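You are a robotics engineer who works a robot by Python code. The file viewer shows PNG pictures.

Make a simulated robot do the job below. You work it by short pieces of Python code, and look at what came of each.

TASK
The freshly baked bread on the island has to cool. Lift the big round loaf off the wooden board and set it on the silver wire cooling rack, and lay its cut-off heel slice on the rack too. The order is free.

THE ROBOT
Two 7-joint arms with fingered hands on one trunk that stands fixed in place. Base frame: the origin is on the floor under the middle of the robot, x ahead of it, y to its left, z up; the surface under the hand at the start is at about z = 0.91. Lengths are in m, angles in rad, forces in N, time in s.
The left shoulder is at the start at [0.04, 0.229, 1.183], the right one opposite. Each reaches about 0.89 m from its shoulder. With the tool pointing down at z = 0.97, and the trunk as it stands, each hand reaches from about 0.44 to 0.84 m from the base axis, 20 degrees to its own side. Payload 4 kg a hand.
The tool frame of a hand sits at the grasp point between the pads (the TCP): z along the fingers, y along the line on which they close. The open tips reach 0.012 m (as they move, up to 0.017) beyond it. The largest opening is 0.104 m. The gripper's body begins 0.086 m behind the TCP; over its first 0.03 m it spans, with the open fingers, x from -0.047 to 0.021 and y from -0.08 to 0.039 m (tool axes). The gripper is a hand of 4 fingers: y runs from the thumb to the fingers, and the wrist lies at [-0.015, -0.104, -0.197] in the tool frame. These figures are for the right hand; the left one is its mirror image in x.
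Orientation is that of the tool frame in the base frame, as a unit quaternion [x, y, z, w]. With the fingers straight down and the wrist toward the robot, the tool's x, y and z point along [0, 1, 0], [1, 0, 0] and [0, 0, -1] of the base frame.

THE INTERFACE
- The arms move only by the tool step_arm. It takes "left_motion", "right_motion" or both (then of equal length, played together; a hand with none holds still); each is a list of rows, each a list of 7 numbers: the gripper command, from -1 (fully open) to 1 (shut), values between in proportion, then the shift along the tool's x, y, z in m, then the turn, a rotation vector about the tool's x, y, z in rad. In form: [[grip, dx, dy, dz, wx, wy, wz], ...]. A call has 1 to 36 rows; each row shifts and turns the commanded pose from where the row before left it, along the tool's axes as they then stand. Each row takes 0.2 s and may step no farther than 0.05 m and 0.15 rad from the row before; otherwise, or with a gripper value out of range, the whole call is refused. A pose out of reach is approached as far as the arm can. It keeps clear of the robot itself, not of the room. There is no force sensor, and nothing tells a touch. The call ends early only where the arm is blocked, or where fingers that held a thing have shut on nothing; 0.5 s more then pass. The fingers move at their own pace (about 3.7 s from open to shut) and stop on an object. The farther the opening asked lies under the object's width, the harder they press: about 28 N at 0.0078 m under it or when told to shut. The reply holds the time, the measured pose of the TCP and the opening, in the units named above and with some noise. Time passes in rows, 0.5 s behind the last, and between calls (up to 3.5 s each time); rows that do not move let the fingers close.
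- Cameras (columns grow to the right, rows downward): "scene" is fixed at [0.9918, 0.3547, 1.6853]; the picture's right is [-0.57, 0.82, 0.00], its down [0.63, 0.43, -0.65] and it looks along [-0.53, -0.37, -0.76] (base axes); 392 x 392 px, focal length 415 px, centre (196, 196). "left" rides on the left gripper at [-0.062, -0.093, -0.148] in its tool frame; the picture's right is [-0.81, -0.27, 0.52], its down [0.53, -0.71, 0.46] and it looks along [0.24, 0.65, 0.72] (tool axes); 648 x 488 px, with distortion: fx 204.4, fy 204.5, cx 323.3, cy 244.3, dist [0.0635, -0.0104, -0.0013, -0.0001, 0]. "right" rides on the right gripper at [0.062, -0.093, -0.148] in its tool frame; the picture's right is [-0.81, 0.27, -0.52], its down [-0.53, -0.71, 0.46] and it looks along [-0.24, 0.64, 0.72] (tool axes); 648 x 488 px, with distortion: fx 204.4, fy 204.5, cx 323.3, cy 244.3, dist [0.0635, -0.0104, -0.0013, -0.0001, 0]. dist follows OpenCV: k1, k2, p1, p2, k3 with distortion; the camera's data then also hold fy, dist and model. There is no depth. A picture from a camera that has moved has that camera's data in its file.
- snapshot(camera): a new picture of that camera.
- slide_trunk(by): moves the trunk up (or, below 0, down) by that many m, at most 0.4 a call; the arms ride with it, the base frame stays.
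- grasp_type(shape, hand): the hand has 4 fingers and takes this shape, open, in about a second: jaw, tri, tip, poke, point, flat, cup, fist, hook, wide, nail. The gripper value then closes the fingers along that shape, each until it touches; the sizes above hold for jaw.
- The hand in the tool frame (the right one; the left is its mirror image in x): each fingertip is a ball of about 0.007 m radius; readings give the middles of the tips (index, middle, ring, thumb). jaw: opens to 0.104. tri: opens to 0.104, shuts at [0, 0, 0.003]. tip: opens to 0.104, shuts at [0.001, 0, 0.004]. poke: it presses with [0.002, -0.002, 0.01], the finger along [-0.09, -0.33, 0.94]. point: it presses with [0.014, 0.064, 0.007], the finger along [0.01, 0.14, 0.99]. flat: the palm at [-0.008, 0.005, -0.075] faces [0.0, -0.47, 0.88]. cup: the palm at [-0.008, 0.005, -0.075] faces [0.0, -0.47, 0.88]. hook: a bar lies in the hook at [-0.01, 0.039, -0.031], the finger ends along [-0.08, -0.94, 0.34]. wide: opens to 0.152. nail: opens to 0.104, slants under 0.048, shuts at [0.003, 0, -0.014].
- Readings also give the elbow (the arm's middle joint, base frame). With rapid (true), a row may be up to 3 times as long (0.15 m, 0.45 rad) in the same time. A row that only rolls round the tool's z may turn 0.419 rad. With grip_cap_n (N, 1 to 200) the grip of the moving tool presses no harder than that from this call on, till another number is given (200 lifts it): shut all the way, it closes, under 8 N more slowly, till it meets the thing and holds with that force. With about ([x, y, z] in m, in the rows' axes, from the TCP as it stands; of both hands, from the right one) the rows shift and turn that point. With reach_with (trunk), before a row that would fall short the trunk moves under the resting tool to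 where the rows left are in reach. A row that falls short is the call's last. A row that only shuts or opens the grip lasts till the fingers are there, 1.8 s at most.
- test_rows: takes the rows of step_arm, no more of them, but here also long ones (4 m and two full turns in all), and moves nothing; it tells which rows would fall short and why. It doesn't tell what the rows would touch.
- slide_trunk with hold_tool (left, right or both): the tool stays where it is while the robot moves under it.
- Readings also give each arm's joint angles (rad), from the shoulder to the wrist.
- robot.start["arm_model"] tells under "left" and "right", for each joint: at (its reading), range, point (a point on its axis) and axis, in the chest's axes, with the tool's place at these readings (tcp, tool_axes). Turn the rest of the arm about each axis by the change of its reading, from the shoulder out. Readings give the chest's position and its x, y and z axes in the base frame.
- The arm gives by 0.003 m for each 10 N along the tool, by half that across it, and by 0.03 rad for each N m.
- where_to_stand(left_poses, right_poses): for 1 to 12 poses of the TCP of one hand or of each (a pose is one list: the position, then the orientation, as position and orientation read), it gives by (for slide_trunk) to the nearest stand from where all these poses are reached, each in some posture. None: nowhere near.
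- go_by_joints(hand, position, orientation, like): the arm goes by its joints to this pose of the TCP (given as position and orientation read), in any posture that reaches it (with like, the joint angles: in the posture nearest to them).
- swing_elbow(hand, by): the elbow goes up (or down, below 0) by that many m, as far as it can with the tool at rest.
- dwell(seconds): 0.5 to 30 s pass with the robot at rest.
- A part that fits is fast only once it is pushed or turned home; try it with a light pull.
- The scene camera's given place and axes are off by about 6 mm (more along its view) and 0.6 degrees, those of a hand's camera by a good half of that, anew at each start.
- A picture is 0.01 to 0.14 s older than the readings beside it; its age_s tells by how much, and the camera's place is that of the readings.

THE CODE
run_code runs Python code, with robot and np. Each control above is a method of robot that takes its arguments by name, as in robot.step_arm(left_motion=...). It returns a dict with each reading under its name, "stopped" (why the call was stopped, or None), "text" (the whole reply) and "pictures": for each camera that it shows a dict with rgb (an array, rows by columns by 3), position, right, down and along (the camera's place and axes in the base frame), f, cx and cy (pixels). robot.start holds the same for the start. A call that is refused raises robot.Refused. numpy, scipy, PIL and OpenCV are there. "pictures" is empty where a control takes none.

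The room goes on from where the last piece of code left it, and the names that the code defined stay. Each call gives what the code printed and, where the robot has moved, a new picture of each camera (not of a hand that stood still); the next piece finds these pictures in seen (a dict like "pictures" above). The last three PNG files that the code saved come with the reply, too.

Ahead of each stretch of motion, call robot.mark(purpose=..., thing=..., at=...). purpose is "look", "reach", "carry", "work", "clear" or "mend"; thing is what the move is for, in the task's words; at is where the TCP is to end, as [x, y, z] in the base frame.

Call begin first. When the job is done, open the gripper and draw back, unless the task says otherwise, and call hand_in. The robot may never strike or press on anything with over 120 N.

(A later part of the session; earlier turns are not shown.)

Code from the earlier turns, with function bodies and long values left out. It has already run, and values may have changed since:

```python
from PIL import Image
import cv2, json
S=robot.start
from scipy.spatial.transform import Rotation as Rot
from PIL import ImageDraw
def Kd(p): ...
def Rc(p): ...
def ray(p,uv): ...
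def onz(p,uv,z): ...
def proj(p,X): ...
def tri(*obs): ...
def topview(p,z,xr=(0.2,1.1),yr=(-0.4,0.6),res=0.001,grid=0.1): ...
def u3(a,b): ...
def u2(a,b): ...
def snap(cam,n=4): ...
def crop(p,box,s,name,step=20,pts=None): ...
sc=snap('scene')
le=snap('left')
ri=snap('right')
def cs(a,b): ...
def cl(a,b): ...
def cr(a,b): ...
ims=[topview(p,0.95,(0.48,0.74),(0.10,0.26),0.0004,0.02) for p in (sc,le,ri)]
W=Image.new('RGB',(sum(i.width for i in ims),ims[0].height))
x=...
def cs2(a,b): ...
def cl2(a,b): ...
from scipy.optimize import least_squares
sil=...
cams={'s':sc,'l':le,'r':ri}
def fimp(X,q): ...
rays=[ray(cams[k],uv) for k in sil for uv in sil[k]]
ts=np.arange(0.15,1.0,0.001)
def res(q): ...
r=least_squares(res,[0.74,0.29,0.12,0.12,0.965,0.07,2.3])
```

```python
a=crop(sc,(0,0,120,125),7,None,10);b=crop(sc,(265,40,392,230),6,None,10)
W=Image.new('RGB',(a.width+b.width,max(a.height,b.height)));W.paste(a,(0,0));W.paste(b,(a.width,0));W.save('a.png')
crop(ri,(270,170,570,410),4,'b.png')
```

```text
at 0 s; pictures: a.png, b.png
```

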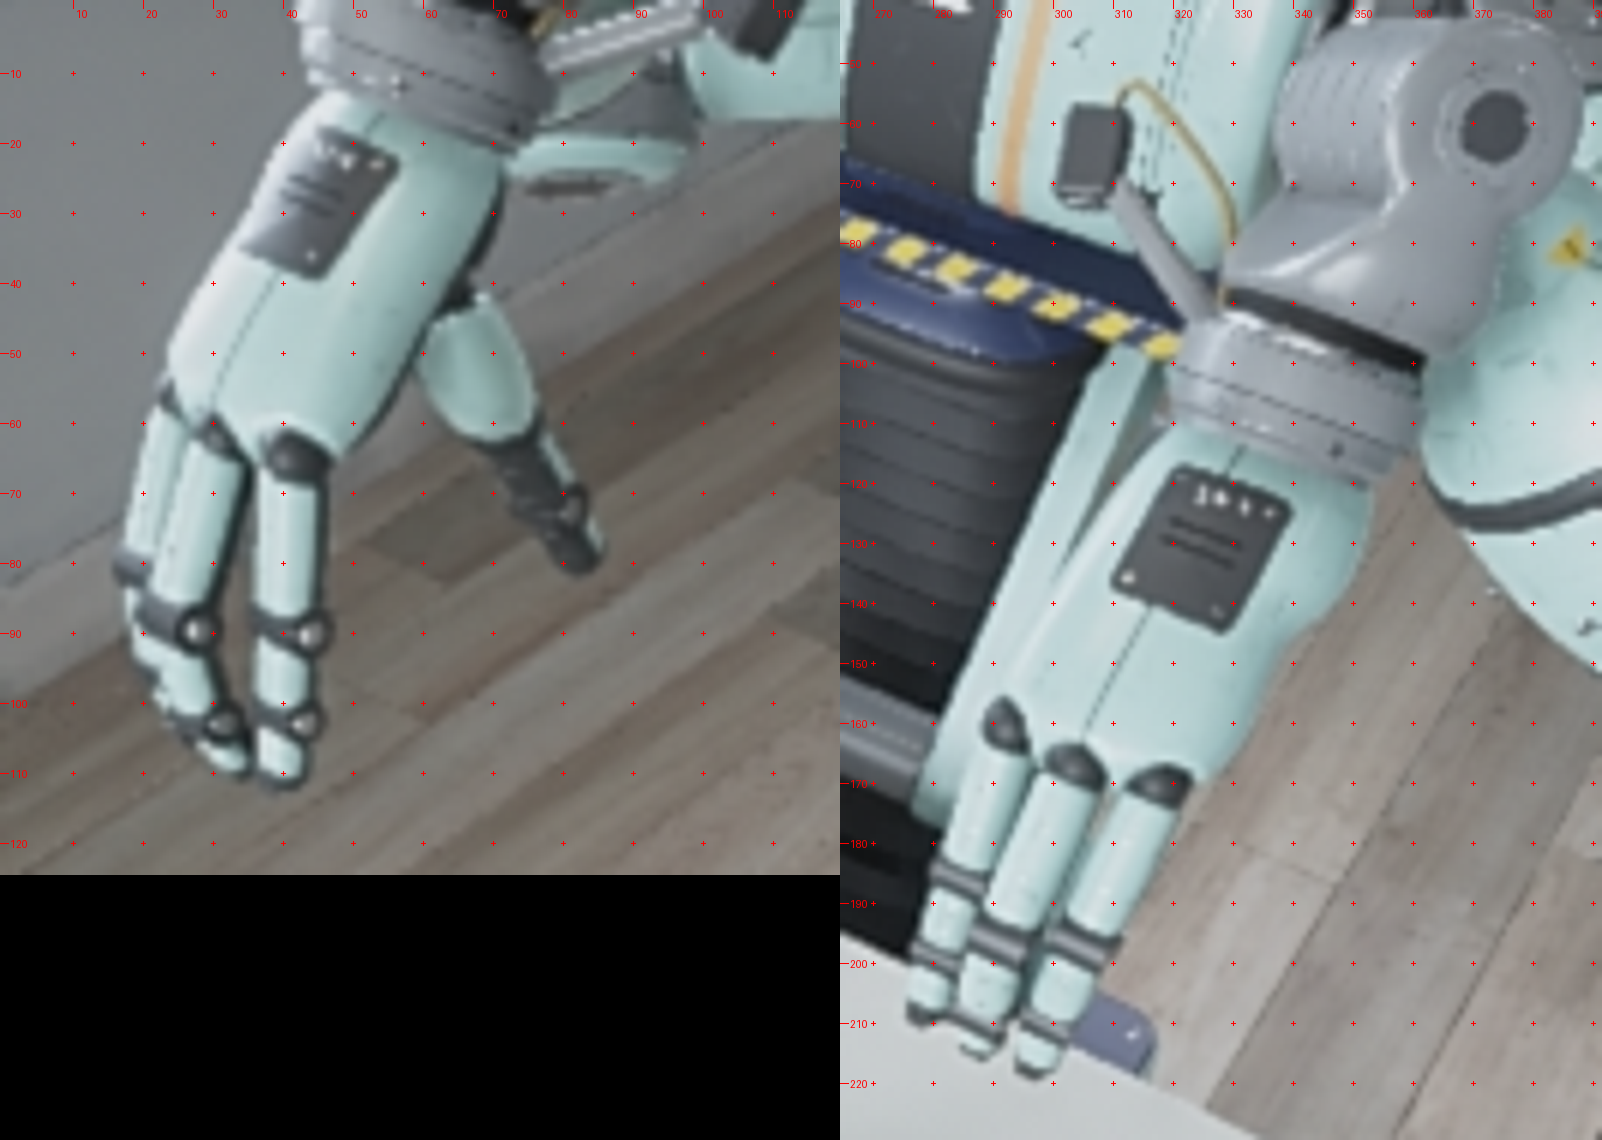

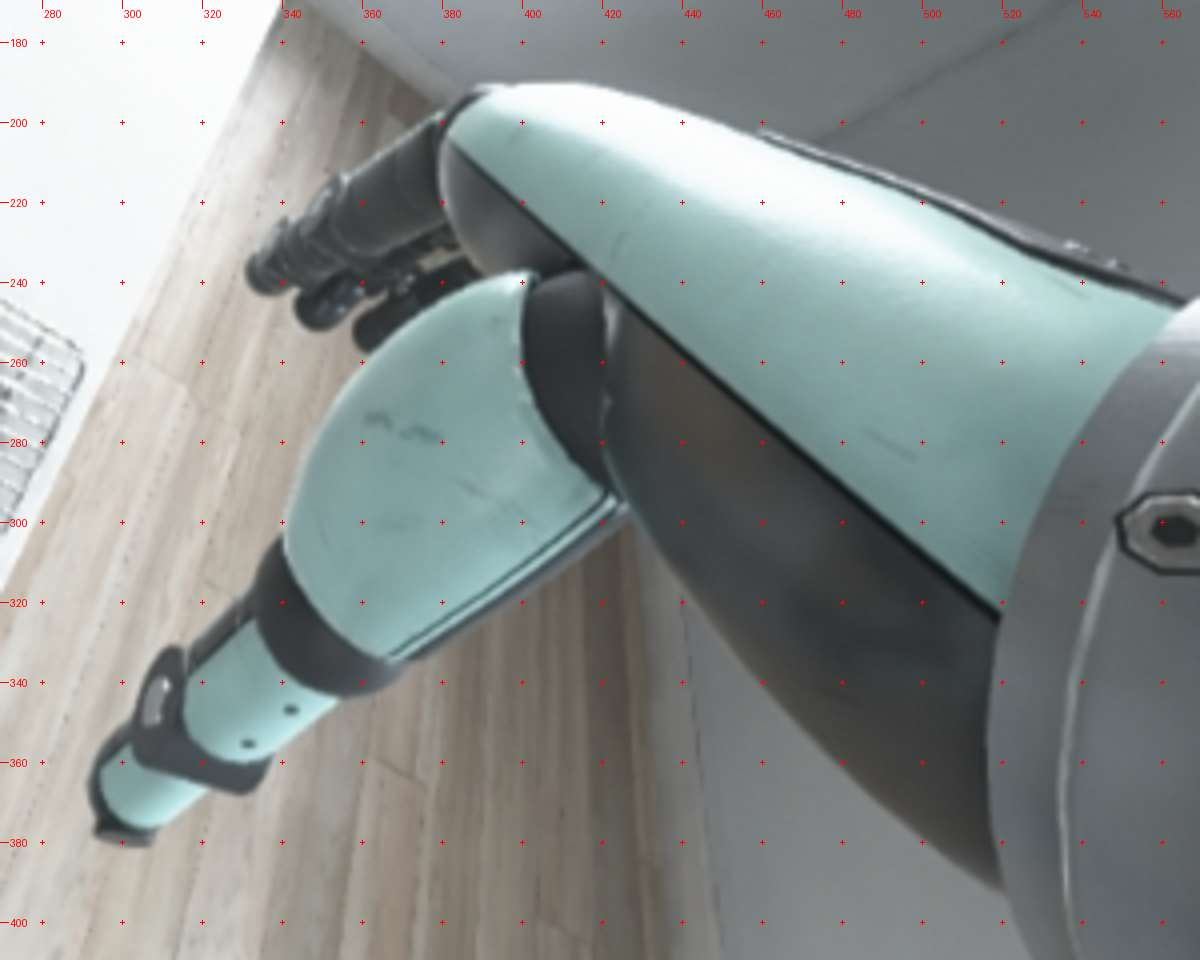

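```python
def pose(st,h): return np.array(st[h+'_position'],float),Rot.from_quat(st[h+'_orientation']).as_matrix()
def toolray(h,uv):
    p,R=pose(S,h);o,v=ray(sc,uv);o=R.T@(o-p);v=R.T@v
    if h=='left': o=o*[-1,1,1];v=v*[-1,1,1]
    return o,v
def tt(a,b):
    rs=[toolray('right',(a[0]/7-.5,a[1]/7-.5)),toolray('left',(265+(b[0]-840)/6-.5,40+b[1]/6-.5))]
    A=sum(np.eye(3)-np.outer(v,v) for o,v in rs);B=sum((np.eye(3)-np.outer(v,v))@o for o,v in rs)
    X=np.linalg.solve(A,B);return X.round(4),round(np.linalg.norm(np.cross(X-rs[0][0],rs[0][1])),4)
for n,a,b in [('iMCP',(298,460),(1008,730)),('mMCP',(218,445),(1074,772)),('rMCP',(180,405),(1160,788)),('iPIP',(287,630),(958,885)),('mPIP',(175,620),(1003,940)),('rPIP',(145,575),(1082,942)),('iDIP',(285,722),(936,962)),('itip',(280,765),(928,1003))]: print(n,tt(a,b))
for h in('left','right'):
    p,R=pose(S,h);T=np.array(S[h+'_fingertips'])@R.T+p
    print(h,proj(sc,T).round(1).tolist(),proj(le if h=='left' else ri,T).round(1).tolist())
def frame(y,z):
    z=np.array(z,float);z/=np.linalg.norm(z);y=np.array(y,float);y-=z*(y@z);y/=np.linalg.norm(y)
    return np.c_[np.cross(y,z),y,z]
def RZ(d): return Rot.from_euler('z',d,degrees=True).as_matrix()
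def RY(d): return Rot.from_euler('y',d,degrees=True).as_matrix()
def RX(d): return Rot.from_euler('x',d,degrees=True).as_matrix()
def pl(p,R): return [float(v) for v in np.r_[p,Rot.from_matrix(R).as_quat()]]
Rdown=frame([1,0,0],[0,0,-1])
Rh=RY(-15)@RZ(86)@Rdown
print(Rh.round(2))
print(robot.where_to_stand(right_poses=[pl([0.603,0.174,0.94],Rh),pl([0.603,0.174,1.02],Rh),pl([0.70,-0.14,0.94],RZ(-86)@Rh)])['text'])
def row(p0,R0,p1,R1,g): return [float(g)]+[float(v) for v in np.r_[R0.T@(p1-p0),Rot.from_matrix(R0.T@R1).as_rotvec()]]
def rows_of(ps,g=-1): return [row(*a,*b,g) for a,b in zip(ps[:-1],ps[1:])]
A=np.array
print(robot.test_rows(right_motion=rows_of([pose(S,'right'),(A([0.59,0.17,1.03]),Rh),(A([0.603,0.174,0.94]),Rh),(A([0.59,0.16,1.0]),Rh),(A([0.69,-0.13,1.0]),RZ(-86)@Rh),(A([0.70,-0.13,0.94]),RZ(-86)@Rh)]))['text'])
```

```text
iMCP (array([ 0.011 ,  0.034 , -0.0823]), np.float64(0.0004))
mMCP (array([-0.0104,  0.0407, -0.0835]), np.float64(0.0005))
rMCP (array([-0.0313,  0.0347, -0.0846]), np.float64(0.0006))
iPIP (array([ 0.0087,  0.0519, -0.0397]), np.float64(0.0009))
mPIP (array([-0.0116,  0.0691, -0.0457]), np.float64(0.0001))
rPIP (array([-0.0298,  0.0619, -0.049 ]), np.float64(0.0006))
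iDIP (array([ 0.0073,  0.0602, -0.0153]), np.float64(0.0003))
itip (array([ 0.0054,  0.0648, -0.0031]), np.float64(0.0003))
left [[280.0, 206.3], [289.0, 211.1], [298.7, 214.7], [312.4, 166.8]] [[314.8, 236.3], [302.5, 244.7], [288.1, 251.1], [348.1, 355.5]]
right [[43.1, 109.8], [36.6, 107.4], [30.1, 102.2], [83.9, 78.9]] [[331.7, 235.0], [344.0, 243.0], [358.6, 250.3], [298.5, 353.5]]
[[-0.96  0.07  0.26]
 [ 0.07  1.    0.  ]
 [-0.26  0.02 -0.97]]
by: 0.0
right hand would fall short: row 1, 2, 3, 4 (row 1: joint 7 at its end (1 is at the shoulder); short by 0.121 m and 0.401 rad; another posture of the arm reaches the last pose; with reach_with the robot looks for a place from which the rows are in reach)
right fingertips at the last pose, as now bent (base frame): [[0.757, -0.125, 0.937], [0.758, -0.142, 0.941], [0.758, -0.158, 0.949], [0.64, -0.131, 0.937]]
at 0 s; pictures: scene
```

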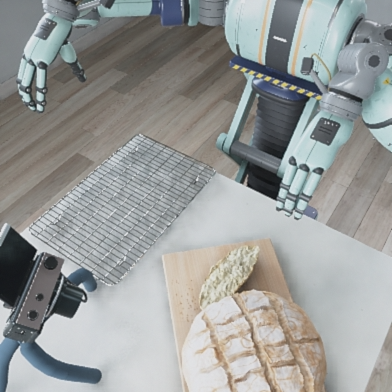

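```python
AM=S['arm_model']
def fk_c(h,q):
    m=AM[h];R=np.eye(3);t=np.zeros(3);pts=[];axs=[]
    for i in range(7):
        a=A(m['axis'][i]);a=a/np.linalg.norm(a);p=A(m['point'][i])
        pts.append(R@p+t);axs.append(R@a)
        Ri=cv2.Rodrigues(a*(q[i]-m['at'][i]))[0]
        t=R@(p-Ri@p)+t;R=R@Ri
    return R@A(m['tcp'])+t,R@Rot.from_matrix(A(m['tool_axes']).T).as_matrix(),A(pts),A(axs)
def chest(st,h):
    p,R=pose(st,h);pc,Rc_,_,_=fk_c(h,st[h+'_joint angles']);C=R@Rc_.T;return p-C@pc,C
for h in('left','right'):
    c=chest(S,h);print(c[0].round(4),Rot.from_matrix(c[1]).as_rotvec().round(4))
CH=chest(S,'left')
def fk(h,q,dz=0):
    p,R,pts,axs=fk_c(h,q);o=CH[0]+[0,0,dz];return CH[1]@p+o,CH[1]@R,pts@CH[1].T+o,axs@CH[1].T
def ik(h,p,R,q0,dz=0,w=0.003,ez=None):
    lo,hi=A(AM[h]['range']).T
    def f(q):
        a,B,pts,_=fk(h,q,dz)
        return np.r_[a-p,0.2*Rot.from_matrix(B.T@R).as_rotvec(),w*(q-q0),0 if ez is None else 0.1*(pts[3,2]-ez)]
    r=least_squares(f,np.clip(q0,lo+.011,hi-.011),bounds=(lo+.01,hi-.01))
    return r.x,np.linalg.norm(r.fun[:6])
def follow(h,ps,q0,dz=0,n=6,verbose=True):
    q=A(q0,float);out=[]
    for (p0,R0),(p1,R1) in zip(ps[:-1],ps[1:]):
        rv=Rot.from_matrix(R0.T@R1).as_rotvec();em=0
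        for s in np.arange(1,n+1)/n:
            q,e=ik(h,p0+(p1-p0)*s,R0@Rot.from_rotvec(rv*s).as_matrix(),q,dz);em=max(em,e)
        pts=fk(h,q,dz)[2];out.append(q)
        if verbose: print(h,p1.round(3),'q',q.round(2),'err %.3f/%.3f'%(e,em),'elb',pts[3].round(2),'wr',pts[5].round(2))
    return out
qR0=A(S['right_joint angles']);qL0=A(S['left_joint angles'])
qRf=qR0.copy();qRf[4]+=np.pi;qRf[5]*=-1;qRf[6]+=np.pi
hp=[pose(S,'right'),(A([0.59,0.17,1.03]),Rh),(A([0.603,0.174,0.94]),Rh),(A([0.70,-0.13,0.94]),RZ(-86)@Rh)]
print('present');follow('right',hp,qR0);print('flipped');follow('right',hp,qRf)
print('left does heel')
RhL=RZ(-94)@Rdown
follow('left',[pose(S,'left'),(A([0.603,0.174,0.94]),RhL),(A([0.43,-0.13,0.94]),RZ(-10)@Rdown),(A([0.69,-0.12,0.94]),RZ(-20)@Rdown)],qL0)
def side(h,c,ang,rad,z,pitch,roll=0):
    # tool z points at the centre from direction ang
    a=np.radians(ang);n=A([np.cos(a),np.sin(a),0]);y=A([n[1],-n[0],0])*(1 if h=='left' else -1)
    zz=-n*np.cos(np.radians(pitch))+A([0,0,-1])*np.sin(np.radians(pitch))
    return A([c[0],c[1],z])+n*rad,frame(y,zz)@RZ(roll)
LC=A([0.727,0.292]);LT=A([0.53,-0.14])
for dz in(0,):
  follow('left',[pose(S,'left'),side('left',LC,110,0.09,0.96,22),side('left',LT,110,0.09,0.96,22)],qL0,dz)
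  for q in(qR0,qRf): follow('right',[pose(S,'right'),side('right',LC,250,0.09,0.96,22),side('right',LT,250,0.09,0.96,22)],q,dz)
```

```text
[3.2300e-02 2.0000e-04 1.1828e+00] [ 0.0002  0.0275 -0.0016]
[ 3.2100e-02 -8.0000e-04  1.1831e+00] [-0.0007  0.0297  0.0016]
present
right [0.59 0.17 1.03] q [ 2.02  0.02 -2.09  1.49 -1.57  0.4  -2.99] err 0.041/0.041 elb [ 0.37 -0.21  1.32] wr [0.5  0.06 1.2 ]
right [0.603 0.174 0.94 ] q [ 1.93 -0.09 -2.28  1.38 -1.57  0.21 -2.99] err 0.034/0.039 elb [ 0.38 -0.17  1.28] wr [0.52 0.06 1.12]
right [ 0.7  -0.13  0.94] q [ 1.93  0.22 -2.34  1.34 -1.86  0.91 -1.9 ] err 0.000/0.009 elb [ 0.38 -0.28  1.28] wr [ 0.59 -0.09  1.13]
flipped
right [0.59 0.17 1.03] q [ 1.41 -0.   -1.17  1.24  1.28 -1.18 -0.44] err 0.000/0.000 elb [ 0.4  -0.2   1.13] wr [0.55 0.06 1.22]
right [0.603 0.174 0.94 ] q [ 1.28 -0.02 -1.23  1.15  1.22 -1.04 -0.52] err 0.000/0.000 elb [ 0.39 -0.19  1.09] wr [0.56 0.07 1.13]
right [ 0.7  -0.13  0.94] q [ 1.24  0.34 -1.15  1.34  0.52 -1.5   0.76] err 0.000/0.000 elb [ 0.37 -0.32  1.08] wr [ 0.59 -0.09  1.13]
left does heel
left [0.603 0.174 0.94 ] q [ 1.09  0.53 -0.76  1.24  1.56 -1.61 -1.09] err 0.000/0.000 elb [0.34 0.38 1.06] wr [0.63 0.28 1.14]
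left [ 0.43 -0.13  0.94] q [ 0.85 -0.1  -1.11  1.92  0.19 -2.    1.06] err 0.000/0.000 elb [0.32 0.17 0.96] wr [ 0.33 -0.1   1.14]
left [ 0.69 -0.12  0.94] q [ 1.19 -0.18 -0.88  0.91  0.47 -1.27  0.49] err 0.000/0.000 elb [0.37 0.14 1.07] wr [ 0.6  -0.07  1.14]
left [0.696 0.377 0.96 ] q [ 0.59  0.71 -0.12  1.19  1.61 -0.86  0.35] err 0.000/0.000 elb [0.23 0.45 0.98] wr [0.53 0.52 1.02]
left [ 0.499 -0.055  0.96 ] q [ 0.08 -0.01 -0.48  2.2   0.07 -1.    1.29] err 0.000/0.000 elb [0.11 0.21 0.84] wr [0.34 0.09 1.02]
right [0.696 0.207 0.96 ] q [ 1.56 -0.05 -2.    1.15 -2.85  0.59 -0.12] err 0.020/0.020 elb [ 0.4  -0.18  1.16] wr [0.54 0.07 1.04]
right [ 0.499 -0.225  0.96 ] q [-0.06  0.38  0.25  2.21 -2.1   1.02 -2.29] err 0.000/0.018 elb [ 0.06 -0.36  0.86] wr [ 0.34 -0.37  1.02]
right [0.696 0.207 0.96 ] q [ 0.88 -0.1  -0.92  1.17  0.   -0.64  1.96] err 0.000/0.000 elb [ 0.33 -0.17  0.98] wr [0.53 0.07 1.02]
right [ 0.499 -0.225  0.96 ] q [ 0.06  1.28 -0.44  2.21  0.3  -0.26  2.17] err 0.000/0.000 elb [ 0.09 -0.56  1.07] wr [ 0.34 -0.37  1.02]
at 0 s; pictures: none, as the robot has not moved
```

```python
from scipy.interpolate import PchipInterpolator
from scipy.spatial.transform import RotationSpline, Slerp
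CMD={h:pose(S,h) for h in('left','right')};GR={'left':-1.,'right':-1.};ST=S
def dense(wps,vs,ws):
    P=A([w[0] for w in wps]);Rs=Rot.from_matrix(A([w[1] for w in wps]))
    d=[max(np.linalg.norm(P[i+1]-P[i])/vs,(Rs[i].inv()*Rs[i+1]).magnitude()/ws,1e-3) for i in range(len(wps)-1)]
    t=np.r_[0,np.cumsum(d)];rv=(Rs[0].inv()*Rs).as_rotvec()
    fp=PchipInterpolator(t/t[-1],P);fr=PchipInterpolator(t/t[-1],rv)
    return (lambda s:(fp(s),(Rs[0]*Rot.from_rotvec(fr(s))).as_matrix())),t[-1]
def ease(n,a=0.25):
    u=np.linspace(0,1,1001);v=np.minimum(1,np.minimum(u,1-u)/a);c=np.r_[0,np.cumsum((v[1:]+v[:-1])/2)]
    return np.interp(np.arange(n+1)/n,u,c/c[-1])
def plan(wp,grip={},vs=0.04,ws=0.13,nmin=2):
    fs={h:dense([CMD[h]]+w,vs,ws) for h,w in wp.items()}
    n=max(nmin,int(np.ceil(max(f[1] for f in fs.values())/0.75)))
    while True:
        ps={h:[f[0](s) for s in ease(n)] for h,f in fs.items()}
        rows={h:rows_of(ps[h],grip.get(h,GR[h])) for h in ps}
        if all(np.linalg.norm(r[1:4])<0.049 and np.linalg.norm(r[4:])<0.148 for h in rows for r in rows[h]): return rows,ps
        n+=1
def report(st,hs=('left','right')):
    print('t',st['time'],'stopped',st['stopped'],'chest',st.get('chest position'))
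    for h in hs:
        p,R=pose(st,h)
        print(h,p.round(4),'err',(p-CMD[h][0]).round(4),Rot.from_matrix(R@CMD[h][1].T).as_rotvec().round(3),'w',st[h+'_gripper_width'],'q',st[h+'_joint angles'],'elb',st[h+'_elbow'])
        print('   tips',st[h+'_fingertips'])
def move(wp,grip={},test=False,kw={},**k):
    global ST
    rows,ps=plan(wp,grip,**k);a={h+'_motion':r for h,r in rows.items()}
    if test: print(len(list(rows.values())[0]),robot.test_rows(**a)['text']);return ps
    ST=robot.step_arm(**a,**kw)
    for h in wp: CMD[h]=wp[h][-1];GR[h]=grip.get(h,GR[h])
    print(ST['text'].split('time:')[0]);report(ST,wp.keys());return ST
Lw=side('left',LC,110,0.16,1.0,22)
mid=(A([0.555,0.37,1.10]),Slerp([0,1],Rot.from_matrix([CMD['left'][1],Lw[1]]))(0.55).as_matrix())
ps=move({'left':[mid,Lw]},test=True)
LQ=r.x.copy()
wide_t=A([[-0.006,0.083,-0.013],[0.028,0.083,-0.016],[0,-0.083,-0.013]])
print([round(float(fimp(wide_t@R.T+p,LQ).min()),2) for p,R in ps['left']])
follow('left',[CMD['left'],mid,Lw],qL0);
```

```text
13 every row is in reach
left fingertips at the last pose, as now bent (base frame): [[0.726, 0.458, 1.004], [0.725, 0.463, 0.988], [0.723, 0.473, 0.974], [0.615, 0.421, 0.999]]
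[1.92, 1.91, 1.87, 1.8, 1.69, 1.55, 1.41, 1.28, 1.12, 0.93, 0.76, 0.7, 0.69, 0.66]
left [0.555 0.37  1.1  ] q [ 0.58  1.21 -0.14  1.86  1.46 -1.16  0.77] err 0.000/0.000 elb [0.15 0.55 1.09] wr [0.42 0.48 1.24]
left [0.672 0.442 1.   ] q [ 0.61  0.82 -0.05  1.14  1.71 -0.98  0.31] err 0.000/0.000 elb [0.22 0.48 1.  ] wr [0.51 0.58 1.06]
at 0 s; pictures: scene
```

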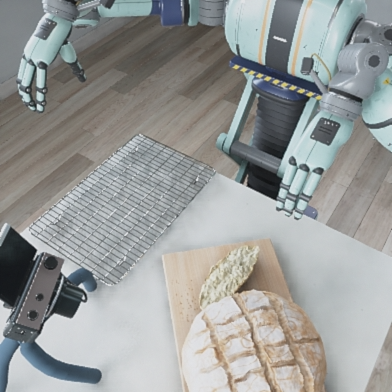

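```python
robot.mark(purpose='reach',thing='big round loaf',at=Lw[0].round(3).tolist())
st=robot.grasp_type(shape='wide',hand='left');report(st,['left'])
move({'left':[mid,Lw]},vs=0.032,ws=0.11);
```

```text
t 0.9 stopped None chest [0.0156, 0.0003, 1.1826]
left [0.4879 0.2289 1.1374] err [-0.0003  0.0005 -0.0005] [0.001 0.001 0.   ] w 0.1505 q [1.293, 0.846, -0.677, 2.178, 1.134, -1.957, 0.974] elb [0.2781, 0.4751, 1.141]
   tips [[-0.0062, 0.0821, -0.0135], [0.0109, 0.0799, -0.0107], [0.0282, 0.079, -0.0135], [0.0001, -0.0825, -0.0148]]

t 5.3 stopped None chest [0.0155, 0.0003, 1.1829]
left [0.6708 0.4441 0.9998] err [-0.0015  0.0017 -0.0002] [ 0.003  0.004 -0.001] w 0.1519 q [0.623, 0.887, -0.173, 1.147, 1.822, -0.913, 0.295] elb [0.1958, 0.4932, 1.0212]
   tips [[-0.0062, 0.0821, -0.0135], [0.0105, 0.0828, -0.0126], [0.0281, 0.0842, -0.0171], [0.0001, -0.0825, -0.0148]]
at 5 s; pictures: scene, left
```

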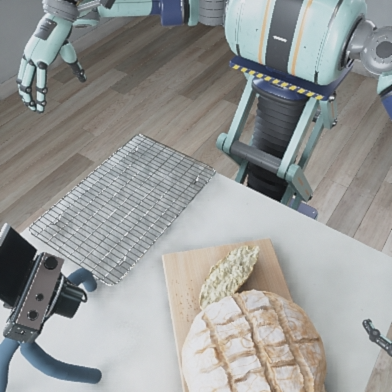

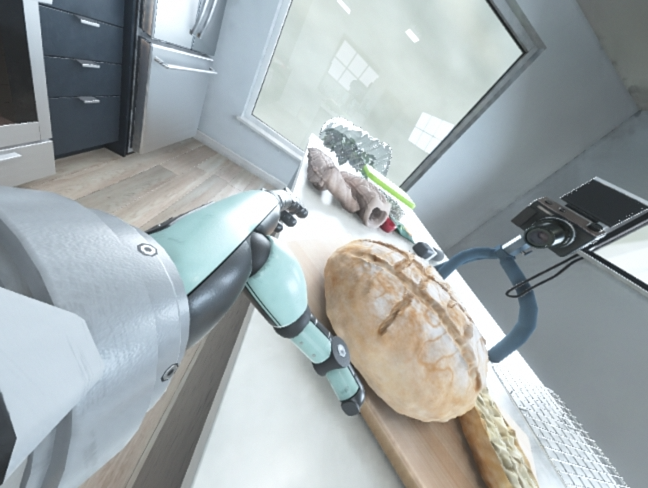

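```python
le1=snap('left');sc1=snap('scene');ST1=ST
def virt(p,target,f=1100,size=(1200,800)):
    o=A(p['position']);al=A(target,float)-o;al/=np.linalg.norm(al)
    r=np.cross(al,[0,0,1.]);r/=np.linalg.norm(r);d=np.cross(al,r)
    v={'position':o,'right':r,'down':d,'along':al,'f':f,'cx':size[0]/2,'cy':size[1]/2}
    U,V=np.meshgrid(np.arange(size[0]),np.arange(size[1]))
    X=o+al+((U.ravel()-v['cx'])/f)[:,None]*r+((V.ravel()-v['cy'])/f)[:,None]*d
    uv=proj(p,X).astype(np.float32)
    v['rgb']=cv2.remap(p['rgb'],uv[:,0].reshape(U.shape),uv[:,1].reshape(U.shape),cv2.INTER_CUBIC);v['src']=p
    return v
def show(v,name,pts=()):
    im=Image.fromarray(v['rgb']);d=ImageDraw.Draw(im)
    for X,col in pts:
        for u,w in proj(v,X): d.ellipse([u-1.5,w-1.5,u+1.5,w+1.5],fill=col)
    im.save(name)
def ring(c,r,z,n=36):
    a=np.arange(n)*2*np.pi/n;return np.c_[c[0]+r*np.cos(a),c[1]+r*np.sin(a),np.full(n,z)]
v1=virt(le1,[0.69,0.28,0.96],800,(1400,900));show(v1,'a.png',[(ring(LC,0.122,0.957),(255,0,0))])
v2=virt(le1,[0.84,0.0,1.08],1400,(1200,900));show(v2,'b.png')
crop(sc1,(300,280,392,392),8,'c.png',10,[(A(ST['left_fingertips'])@pose(ST,'left')[1].T+pose(ST,'left')[0],(255,0,0))])
print(le1['position'])
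```

```text
[0.5454 0.518  1.1153]
at 5 s; pictures: a.png, b.png, c.png
```

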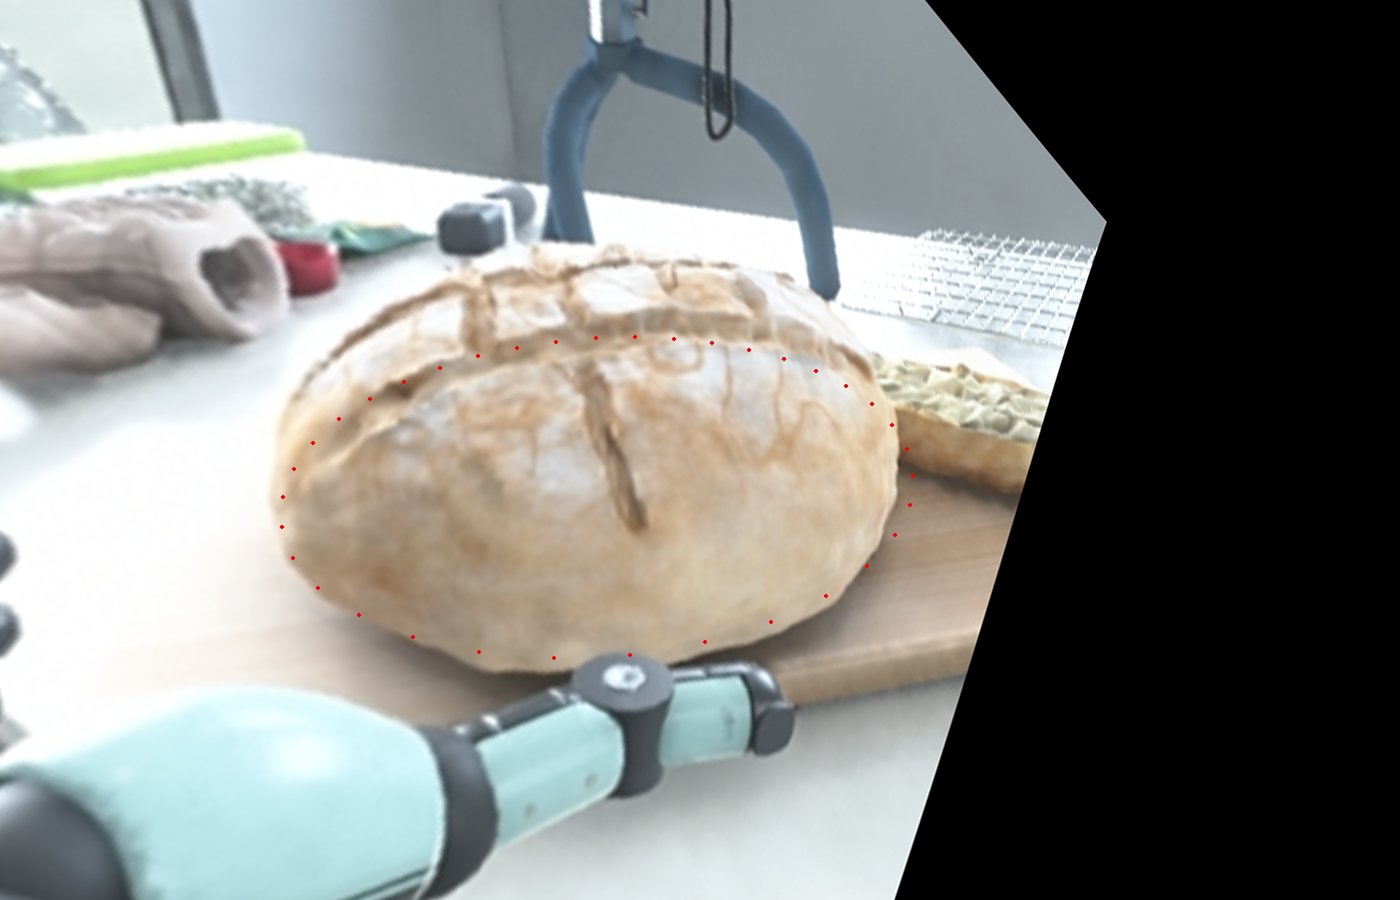

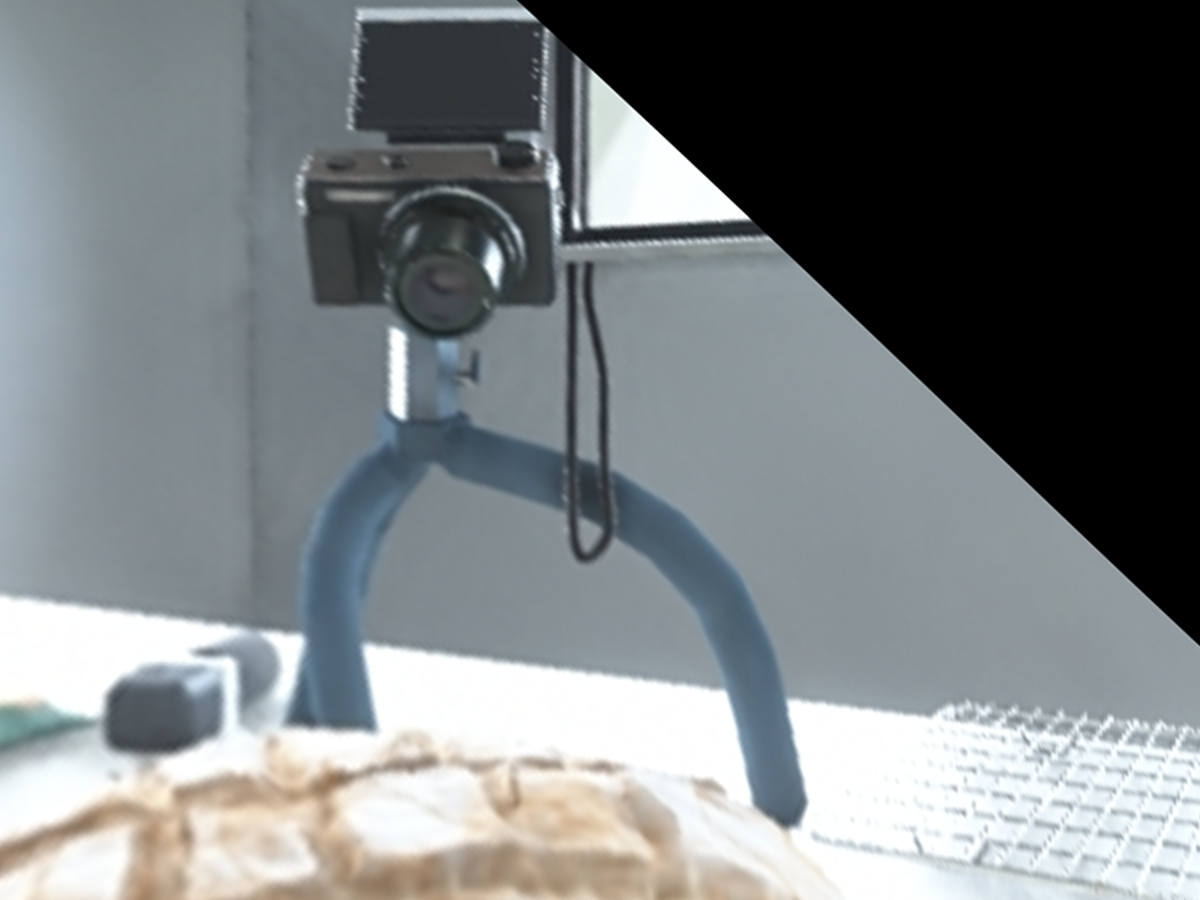

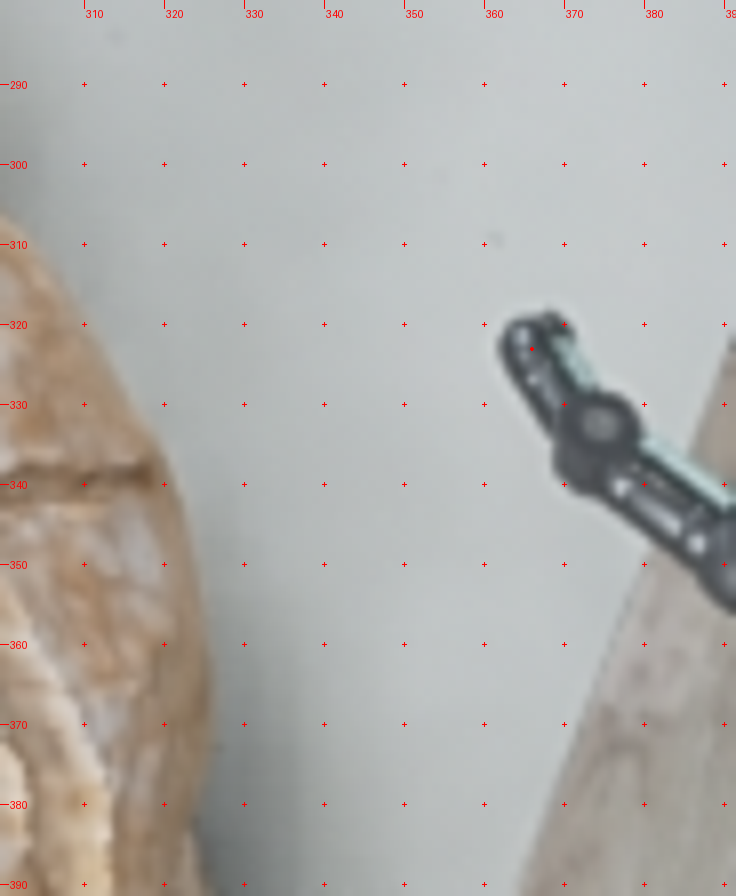

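```python
pre=A([0.565,0.15,1.10])
qt,e=ik('right',pre,Rh,A([1.6,0.1,-1.3,1.3,1.4,-1.25,-0.5]));print(qt.round(2),e,fk('right',qt)[2][3].round(2))
for s in np.linspace(0,1,11):
    p,R,pts,_=fk('right',qR0+(qt-qR0)*s);a=CMD['right'][0];d=(pre-a)/np.linalg.norm(pre-a)
    print(p.round(3),round(np.linalg.norm(np.cross(p-a,d)),3),pts[3].round(2),pts[5].round(2))
print('screen corner',tri((sc,cs2(25,415)),(v2,(545,10))))
print('knee',tri((sc,cs2(325,615)),(v2,(720,600))))
v3=virt(le1,[0.61,0.18,0.94],1600,(1200,700))
H=A([[0.523,0.19,0.954],[0.56,0.205,0.954],[0.60,0.209,0.954],[0.64,0.206,0.954],[0.623,0.138,0.96],[0.703,0.17,0.953]])
show(v3,'a.png',[(H,(255,0,0)),(H[1:4]*[1,1,0]+[0,0,0.922],(0,0,255))])
```

```text
[ 1.58  0.09 -1.23  1.36  1.44 -1.2  -0.33] 1.4862006010818917e-05 [ 0.4  -0.23  1.19]
[ 0.572 -0.255  1.188] 0.001 [ 0.31 -0.47  1.2 ] [ 0.47 -0.27  1.39]
[ 0.555 -0.126  1.201] 0.043 [ 0.32 -0.45  1.2 ] [ 0.48 -0.24  1.38]
[ 0.518 -0.024  1.255] 0.125 [ 0.34 -0.43  1.2 ] [ 0.5  -0.21  1.37]
[0.495 0.037 1.337] 0.22 [ 0.35 -0.41  1.2 ] [ 0.51 -0.18  1.36]
[0.51  0.06  1.417] 0.297 [ 0.37 -0.38  1.2 ] [ 0.52 -0.15  1.35]
[0.565 0.064 1.463] 0.336 [ 0.38 -0.36  1.2 ] [ 0.53 -0.12  1.34]
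[0.639 0.068 1.451] 0.334 [ 0.39 -0.33  1.19] [ 0.53 -0.09  1.33]
[0.697 0.084 1.383] 0.293 [ 0.39 -0.31  1.19] [ 0.53 -0.06  1.32]
[0.708 0.111 1.279] 0.219 [ 0.4  -0.28  1.19] [ 0.53 -0.02  1.31]
[0.66  0.138 1.174] 0.117 [ 0.4  -0.26  1.19] [0.53 0.01 1.3 ]
[0.565 0.15  1.1  ] 0.0 [ 0.4  -0.23  1.19] [0.52 0.04 1.29]
screen corner (array([ 0.8739, -0.0117,  1.2715]), [0.0004, 0.0004])
knee (array([ 0.798 , -0.034 ,  1.0146]), [0.0012, 0.0012])
at 5 s; pictures: a.png
```

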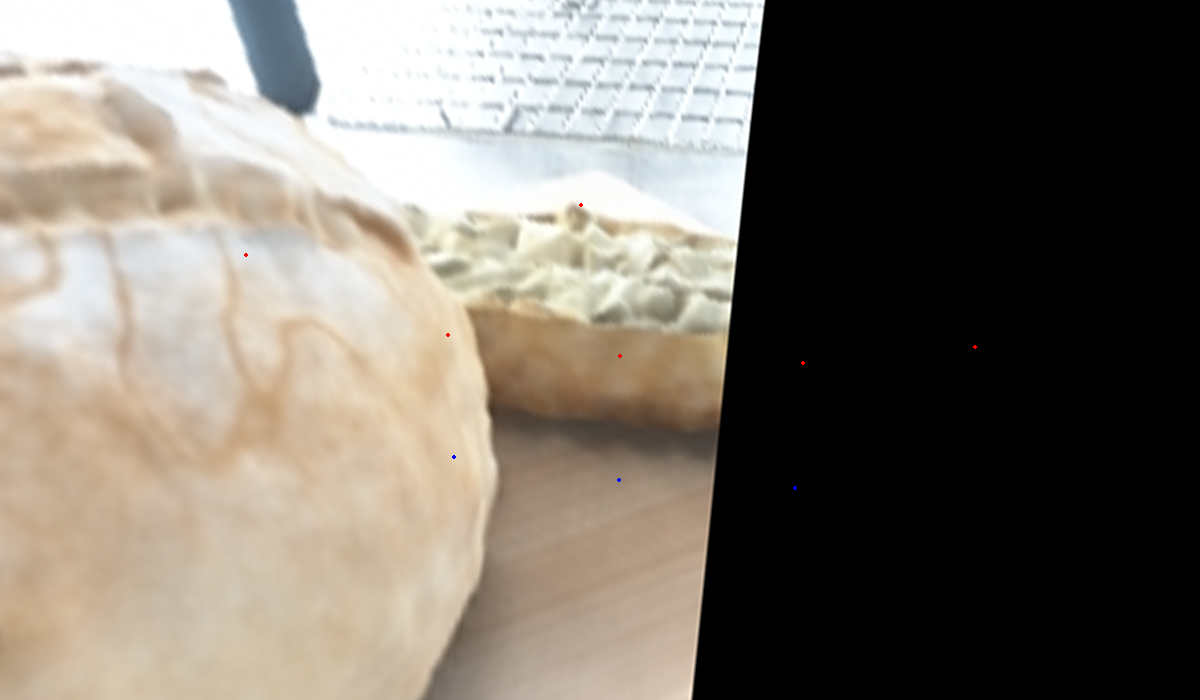

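```python
def tr(h,ps):
    t=robot.test_rows(**{h+'_motion':rows_of([CMD[h]]+ps)})['text'];return t.split('\n')[0][:230]
for yaw in(86,72):
  for lean in(-35,-15,10):
    for tilt in(-10,10):
        R=RZ(yaw-90)@RX(tilt)@RY(lean)@RZ(90)@Rdown
        print(yaw,lean,tilt,tr('right',[(A([0.59,0.17,1.0]),R),(A([0.603,0.174,0.944]),R)]))
for ang in(235,250,265):
  for pit in(22,35):
    print(ang,pit,tr('right',[side('right',LC,ang,0.14,1.0,pit),side('right',LC,ang,0.09,0.96,pit),side('right',LT,ang,0.09,1.0,pit),side('right',LT,ang,0.09,0.96,pit)]))
```

```text
86 -35 -10 right hand would fall short: row 1, 2 (row 1: joint 7 at its end (1 is at the shoulder); short by 0.039 m and 0.14 rad; another posture of the arm reaches the last pose; with reach_with the robot looks for a place from which the r
86 -35 10 every row is in reach
86 -15 -10 right hand would fall short: row 1, 2 (row 1: joint 7 at its end (1 is at the shoulder); short by 0.136 m and 0.454 rad; another posture of the arm reaches the last pose; with reach_with the robot looks for a place from which the 
86 -15 10 right hand would fall short: row 1, 2 (row 1: joint 7 at its end (1 is at the shoulder); short by 0.099 m and 0.332 rad; another posture of the arm reaches the last pose; with reach_with the robot looks for a place from which the 
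86 10 -10 right hand would fall short: row 1, 2 (row 1: joint 7 at its end (1 is at the shoulder); short by 0.175 m and 0.559 rad; no clear posture reaches the last pose from here; it does with the tool turned by [0.332, -0.401, 0.0] rad ab
86 10 10 right hand would fall short: row 1, 2 (row 1: joint 7 at its end (1 is at the shoulder); short by 0.176 m and 0.576 rad; another posture of the arm reaches the last pose; with reach_with the robot looks for a place from which the 
72 -35 -10 every row is in reach
72 -35 10 every row is in reach
72 -15 -10 right hand would fall short: row 1, 2 (row 1: joint 7 at its end (1 is at the shoulder); short by 0.067 m and 0.192 rad; another posture of the arm reaches the last pose; with reach_with the robot looks for a place from which the 
72 -15 10 every row is in reach
72 10 -10 right hand would fall short: row 1, 2 (row 1: joint 7 at its end (1 is at the shoulder); short by 0.115 m and 0.314 rad; no clear posture reaches the last pose from here; it does with the tool turned by [0.489, -0.175, -0.087] rad
72 10 10 right hand would fall short: row 1, 2 (row 1: joint 7 at its end (1 is at the shoulder); short by 0.107 m and 0.297 rad; another posture of the arm reaches the last pose; with reach_with the robot looks for a place from which the 
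235 22 right hand would fall short: row 3, 4 (row 3: joint 3, 5 at its end (1 is at the shoulder); short by 0.347 m and 0.017 rad; another posture of the arm reaches the last pose; with reach_with the robot looks for a place from which t
235 35 right hand would fall short: row 3, 4 (row 3: joint 5 at its end (1 is at the shoulder); short by 0.211 m and 0.0 rad; another posture of the arm reaches the last pose; with reach_with the robot looks for a place from which the ro
250 22 right hand would fall short: row 1, 2, 3 (row 1: joint 5 at its end (1 is at the shoulder); short by 0.024 m and 0.07 rad; another posture of the arm reaches the last pose; with reach_with the robot looks for a place from which th
250 35 every row is in reach
265 22 every row is in reach
265 35 every row is in reach
at 5 s; pictures: scene
```

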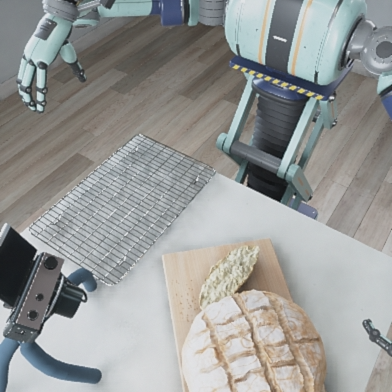

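```python
def RH(yaw,lean,tilt): return RZ(yaw-90)@RX(tilt)@RY(lean)@RZ(90)@Rdown
hg=A([0.607,0.174,0.943])
for yaw,lean,tilt in[(80,-25,5),(80,-30,5),(80,-35,5),(77,-25,5),(77,-30,5),(77,-30,0),(75,-25,5),(75,-20,6)]:
    R=RH(yaw,lean,tilt);R2=RZ(-84)@R
    print(yaw,lean,tilt,tr('right',[(hg+[-0.03,-0.005,0.085],R),(hg,R),(hg+[-0.01,-0.01,0.05],R),(A([0.70,-0.135,1.0]),R2),(A([0.70,-0.135,0.943]),R2),(A([0.69,-0.135,1.02]),R2),
      side('right',LC,258,0.15,1.0,26),side('right',LC,258,0.09,0.96,26),side('right',LC,258,0.09,1.02,26),side('right',LT,258,0.09,1.02,26),side('right',LT,258,0.09,0.96,26)])[:130])
R=RH(77,-30,5);R2=RZ(-84)@R
follow('right',[CMD['right'],(hg+[-0.03,-0.005,0.085],R),(hg,R),(A([0.70,-0.135,0.943]),R2),side('right',LC,258,0.15,1.0,26),side('right',LC,258,0.09,0.96,26),side('right',LT,258,0.09,0.96,26)],qR0);
```

```text
80 -25 5 right hand would fall short: row 3 (row 3: joint 7 at its end (1 is at the shoulder); short by 0.01 m and 0.0 rad; another posture
80 -30 5 every row is in reach
80 -35 5 every row is in reach
77 -25 5 every row is in reach
77 -30 5 every row is in reach
77 -30 0 every row is in reach
75 -25 5 every row is in reach
75 -20 6 right hand would fall short: row 3 (row 3: joint 7 at its end (1 is at the shoulder); short by 0.005 m and 0.0 rad; another postur
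right [0.577 0.169 1.028] q [ 1.58  0.11 -1.52  1.58 -2.2   0.95 -2.99] err 0.000/0.000 elb [ 0.4  -0.24  1.18] wr [0.47 0.07 1.2 ]
right [0.607 0.174 0.943] q [ 1.49  0.07 -1.65  1.42 -2.28  0.77 -2.99] err 0.000/0.000 elb [ 0.4  -0.22  1.15] wr [0.5  0.08 1.11]
right [ 0.7   -0.135  0.943] q [ 1.46  0.24 -1.58  1.23 -2.55  1.59 -2.16] err 0.000/0.000 elb [ 0.39 -0.28  1.14] wr [ 0.59 -0.04  1.11]
right [0.696 0.145 1.   ] q [ 1.01  0.13 -1.01  1.34 -2.68  0.68 -1.41] err 0.000/0.000 elb [ 0.35 -0.25  1.01] wr [ 0.56 -0.01  1.07]
right [0.708 0.204 0.96 ] q [ 1.01 -0.05 -1.03  1.06 -2.77  0.54 -1.41] err 0.000/0.000 elb [ 0.35 -0.19  1.01] wr [0.57 0.05 1.03]
right [ 0.511 -0.228  0.96 ] q [ 0.67  1.38 -1.05  2.1  -2.31  0.12 -1.44] err 0.000/0.000 elb [ 0.12 -0.56  1.12] wr [ 0.37 -0.39  1.03]
at 5 s; pictures: scene
```

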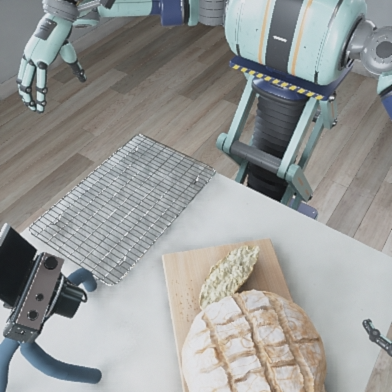

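```python
Rh=RH(78,-29,4)
robot.mark(purpose='reach',thing='heel slice',at=hg.tolist())
move({'right':[(hg+[-0.025,-0.002,0.07],Rh)]},grip={'right':-0.72},vs=0.034,ws=0.11);
ri1=snap('right');sc2=snap('scene');ST2=ST
def tips(st,h): 
    p,R=pose(st,h);return A(st[h+'_fingertips'])@R.T+p
T=tips(ST,'right');print(T.round(3))
v=virt(ri1,[0.63,0.19,0.96],700,(1300,900));show(v,'a.png',[(H,(255,0,0)),(T,(0,255,0)),(T-[-0.025,-0.002,0.07],(0,0,255)),(ring(LC,0.122,0.957),(255,0,255))]);vr1=v
crop(sc2,(150,190,300,330),7,'b.png',10,[(T,(255,0,0))])
```

```text
t 10.1 stopped None chest [0.0165, -0.0003, 1.1801]
right [0.582  0.1722 1.0113] err [ 0.      0.0002 -0.0017] [ 0.003 -0.003 -0.008] w 0.0885 q [1.679, 0.096, -1.676, 1.536, -2.11, 0.827, -2.943] elb [0.385, -0.2356, 1.2123]
   tips [[0.006, 0.0516, 0.0046], [-0.0109, 0.0518, 0.0035], [-0.0269, 0.0531, -0.0002], [0.0005, -0.0534, 0.002]]
[[0.59  0.224 1.008]
 [0.604 0.22  1.017]
 [0.616 0.218 1.028]
 [0.571 0.12  1.005]]
at 10 s; pictures: scene, right, a.png, b.png
```

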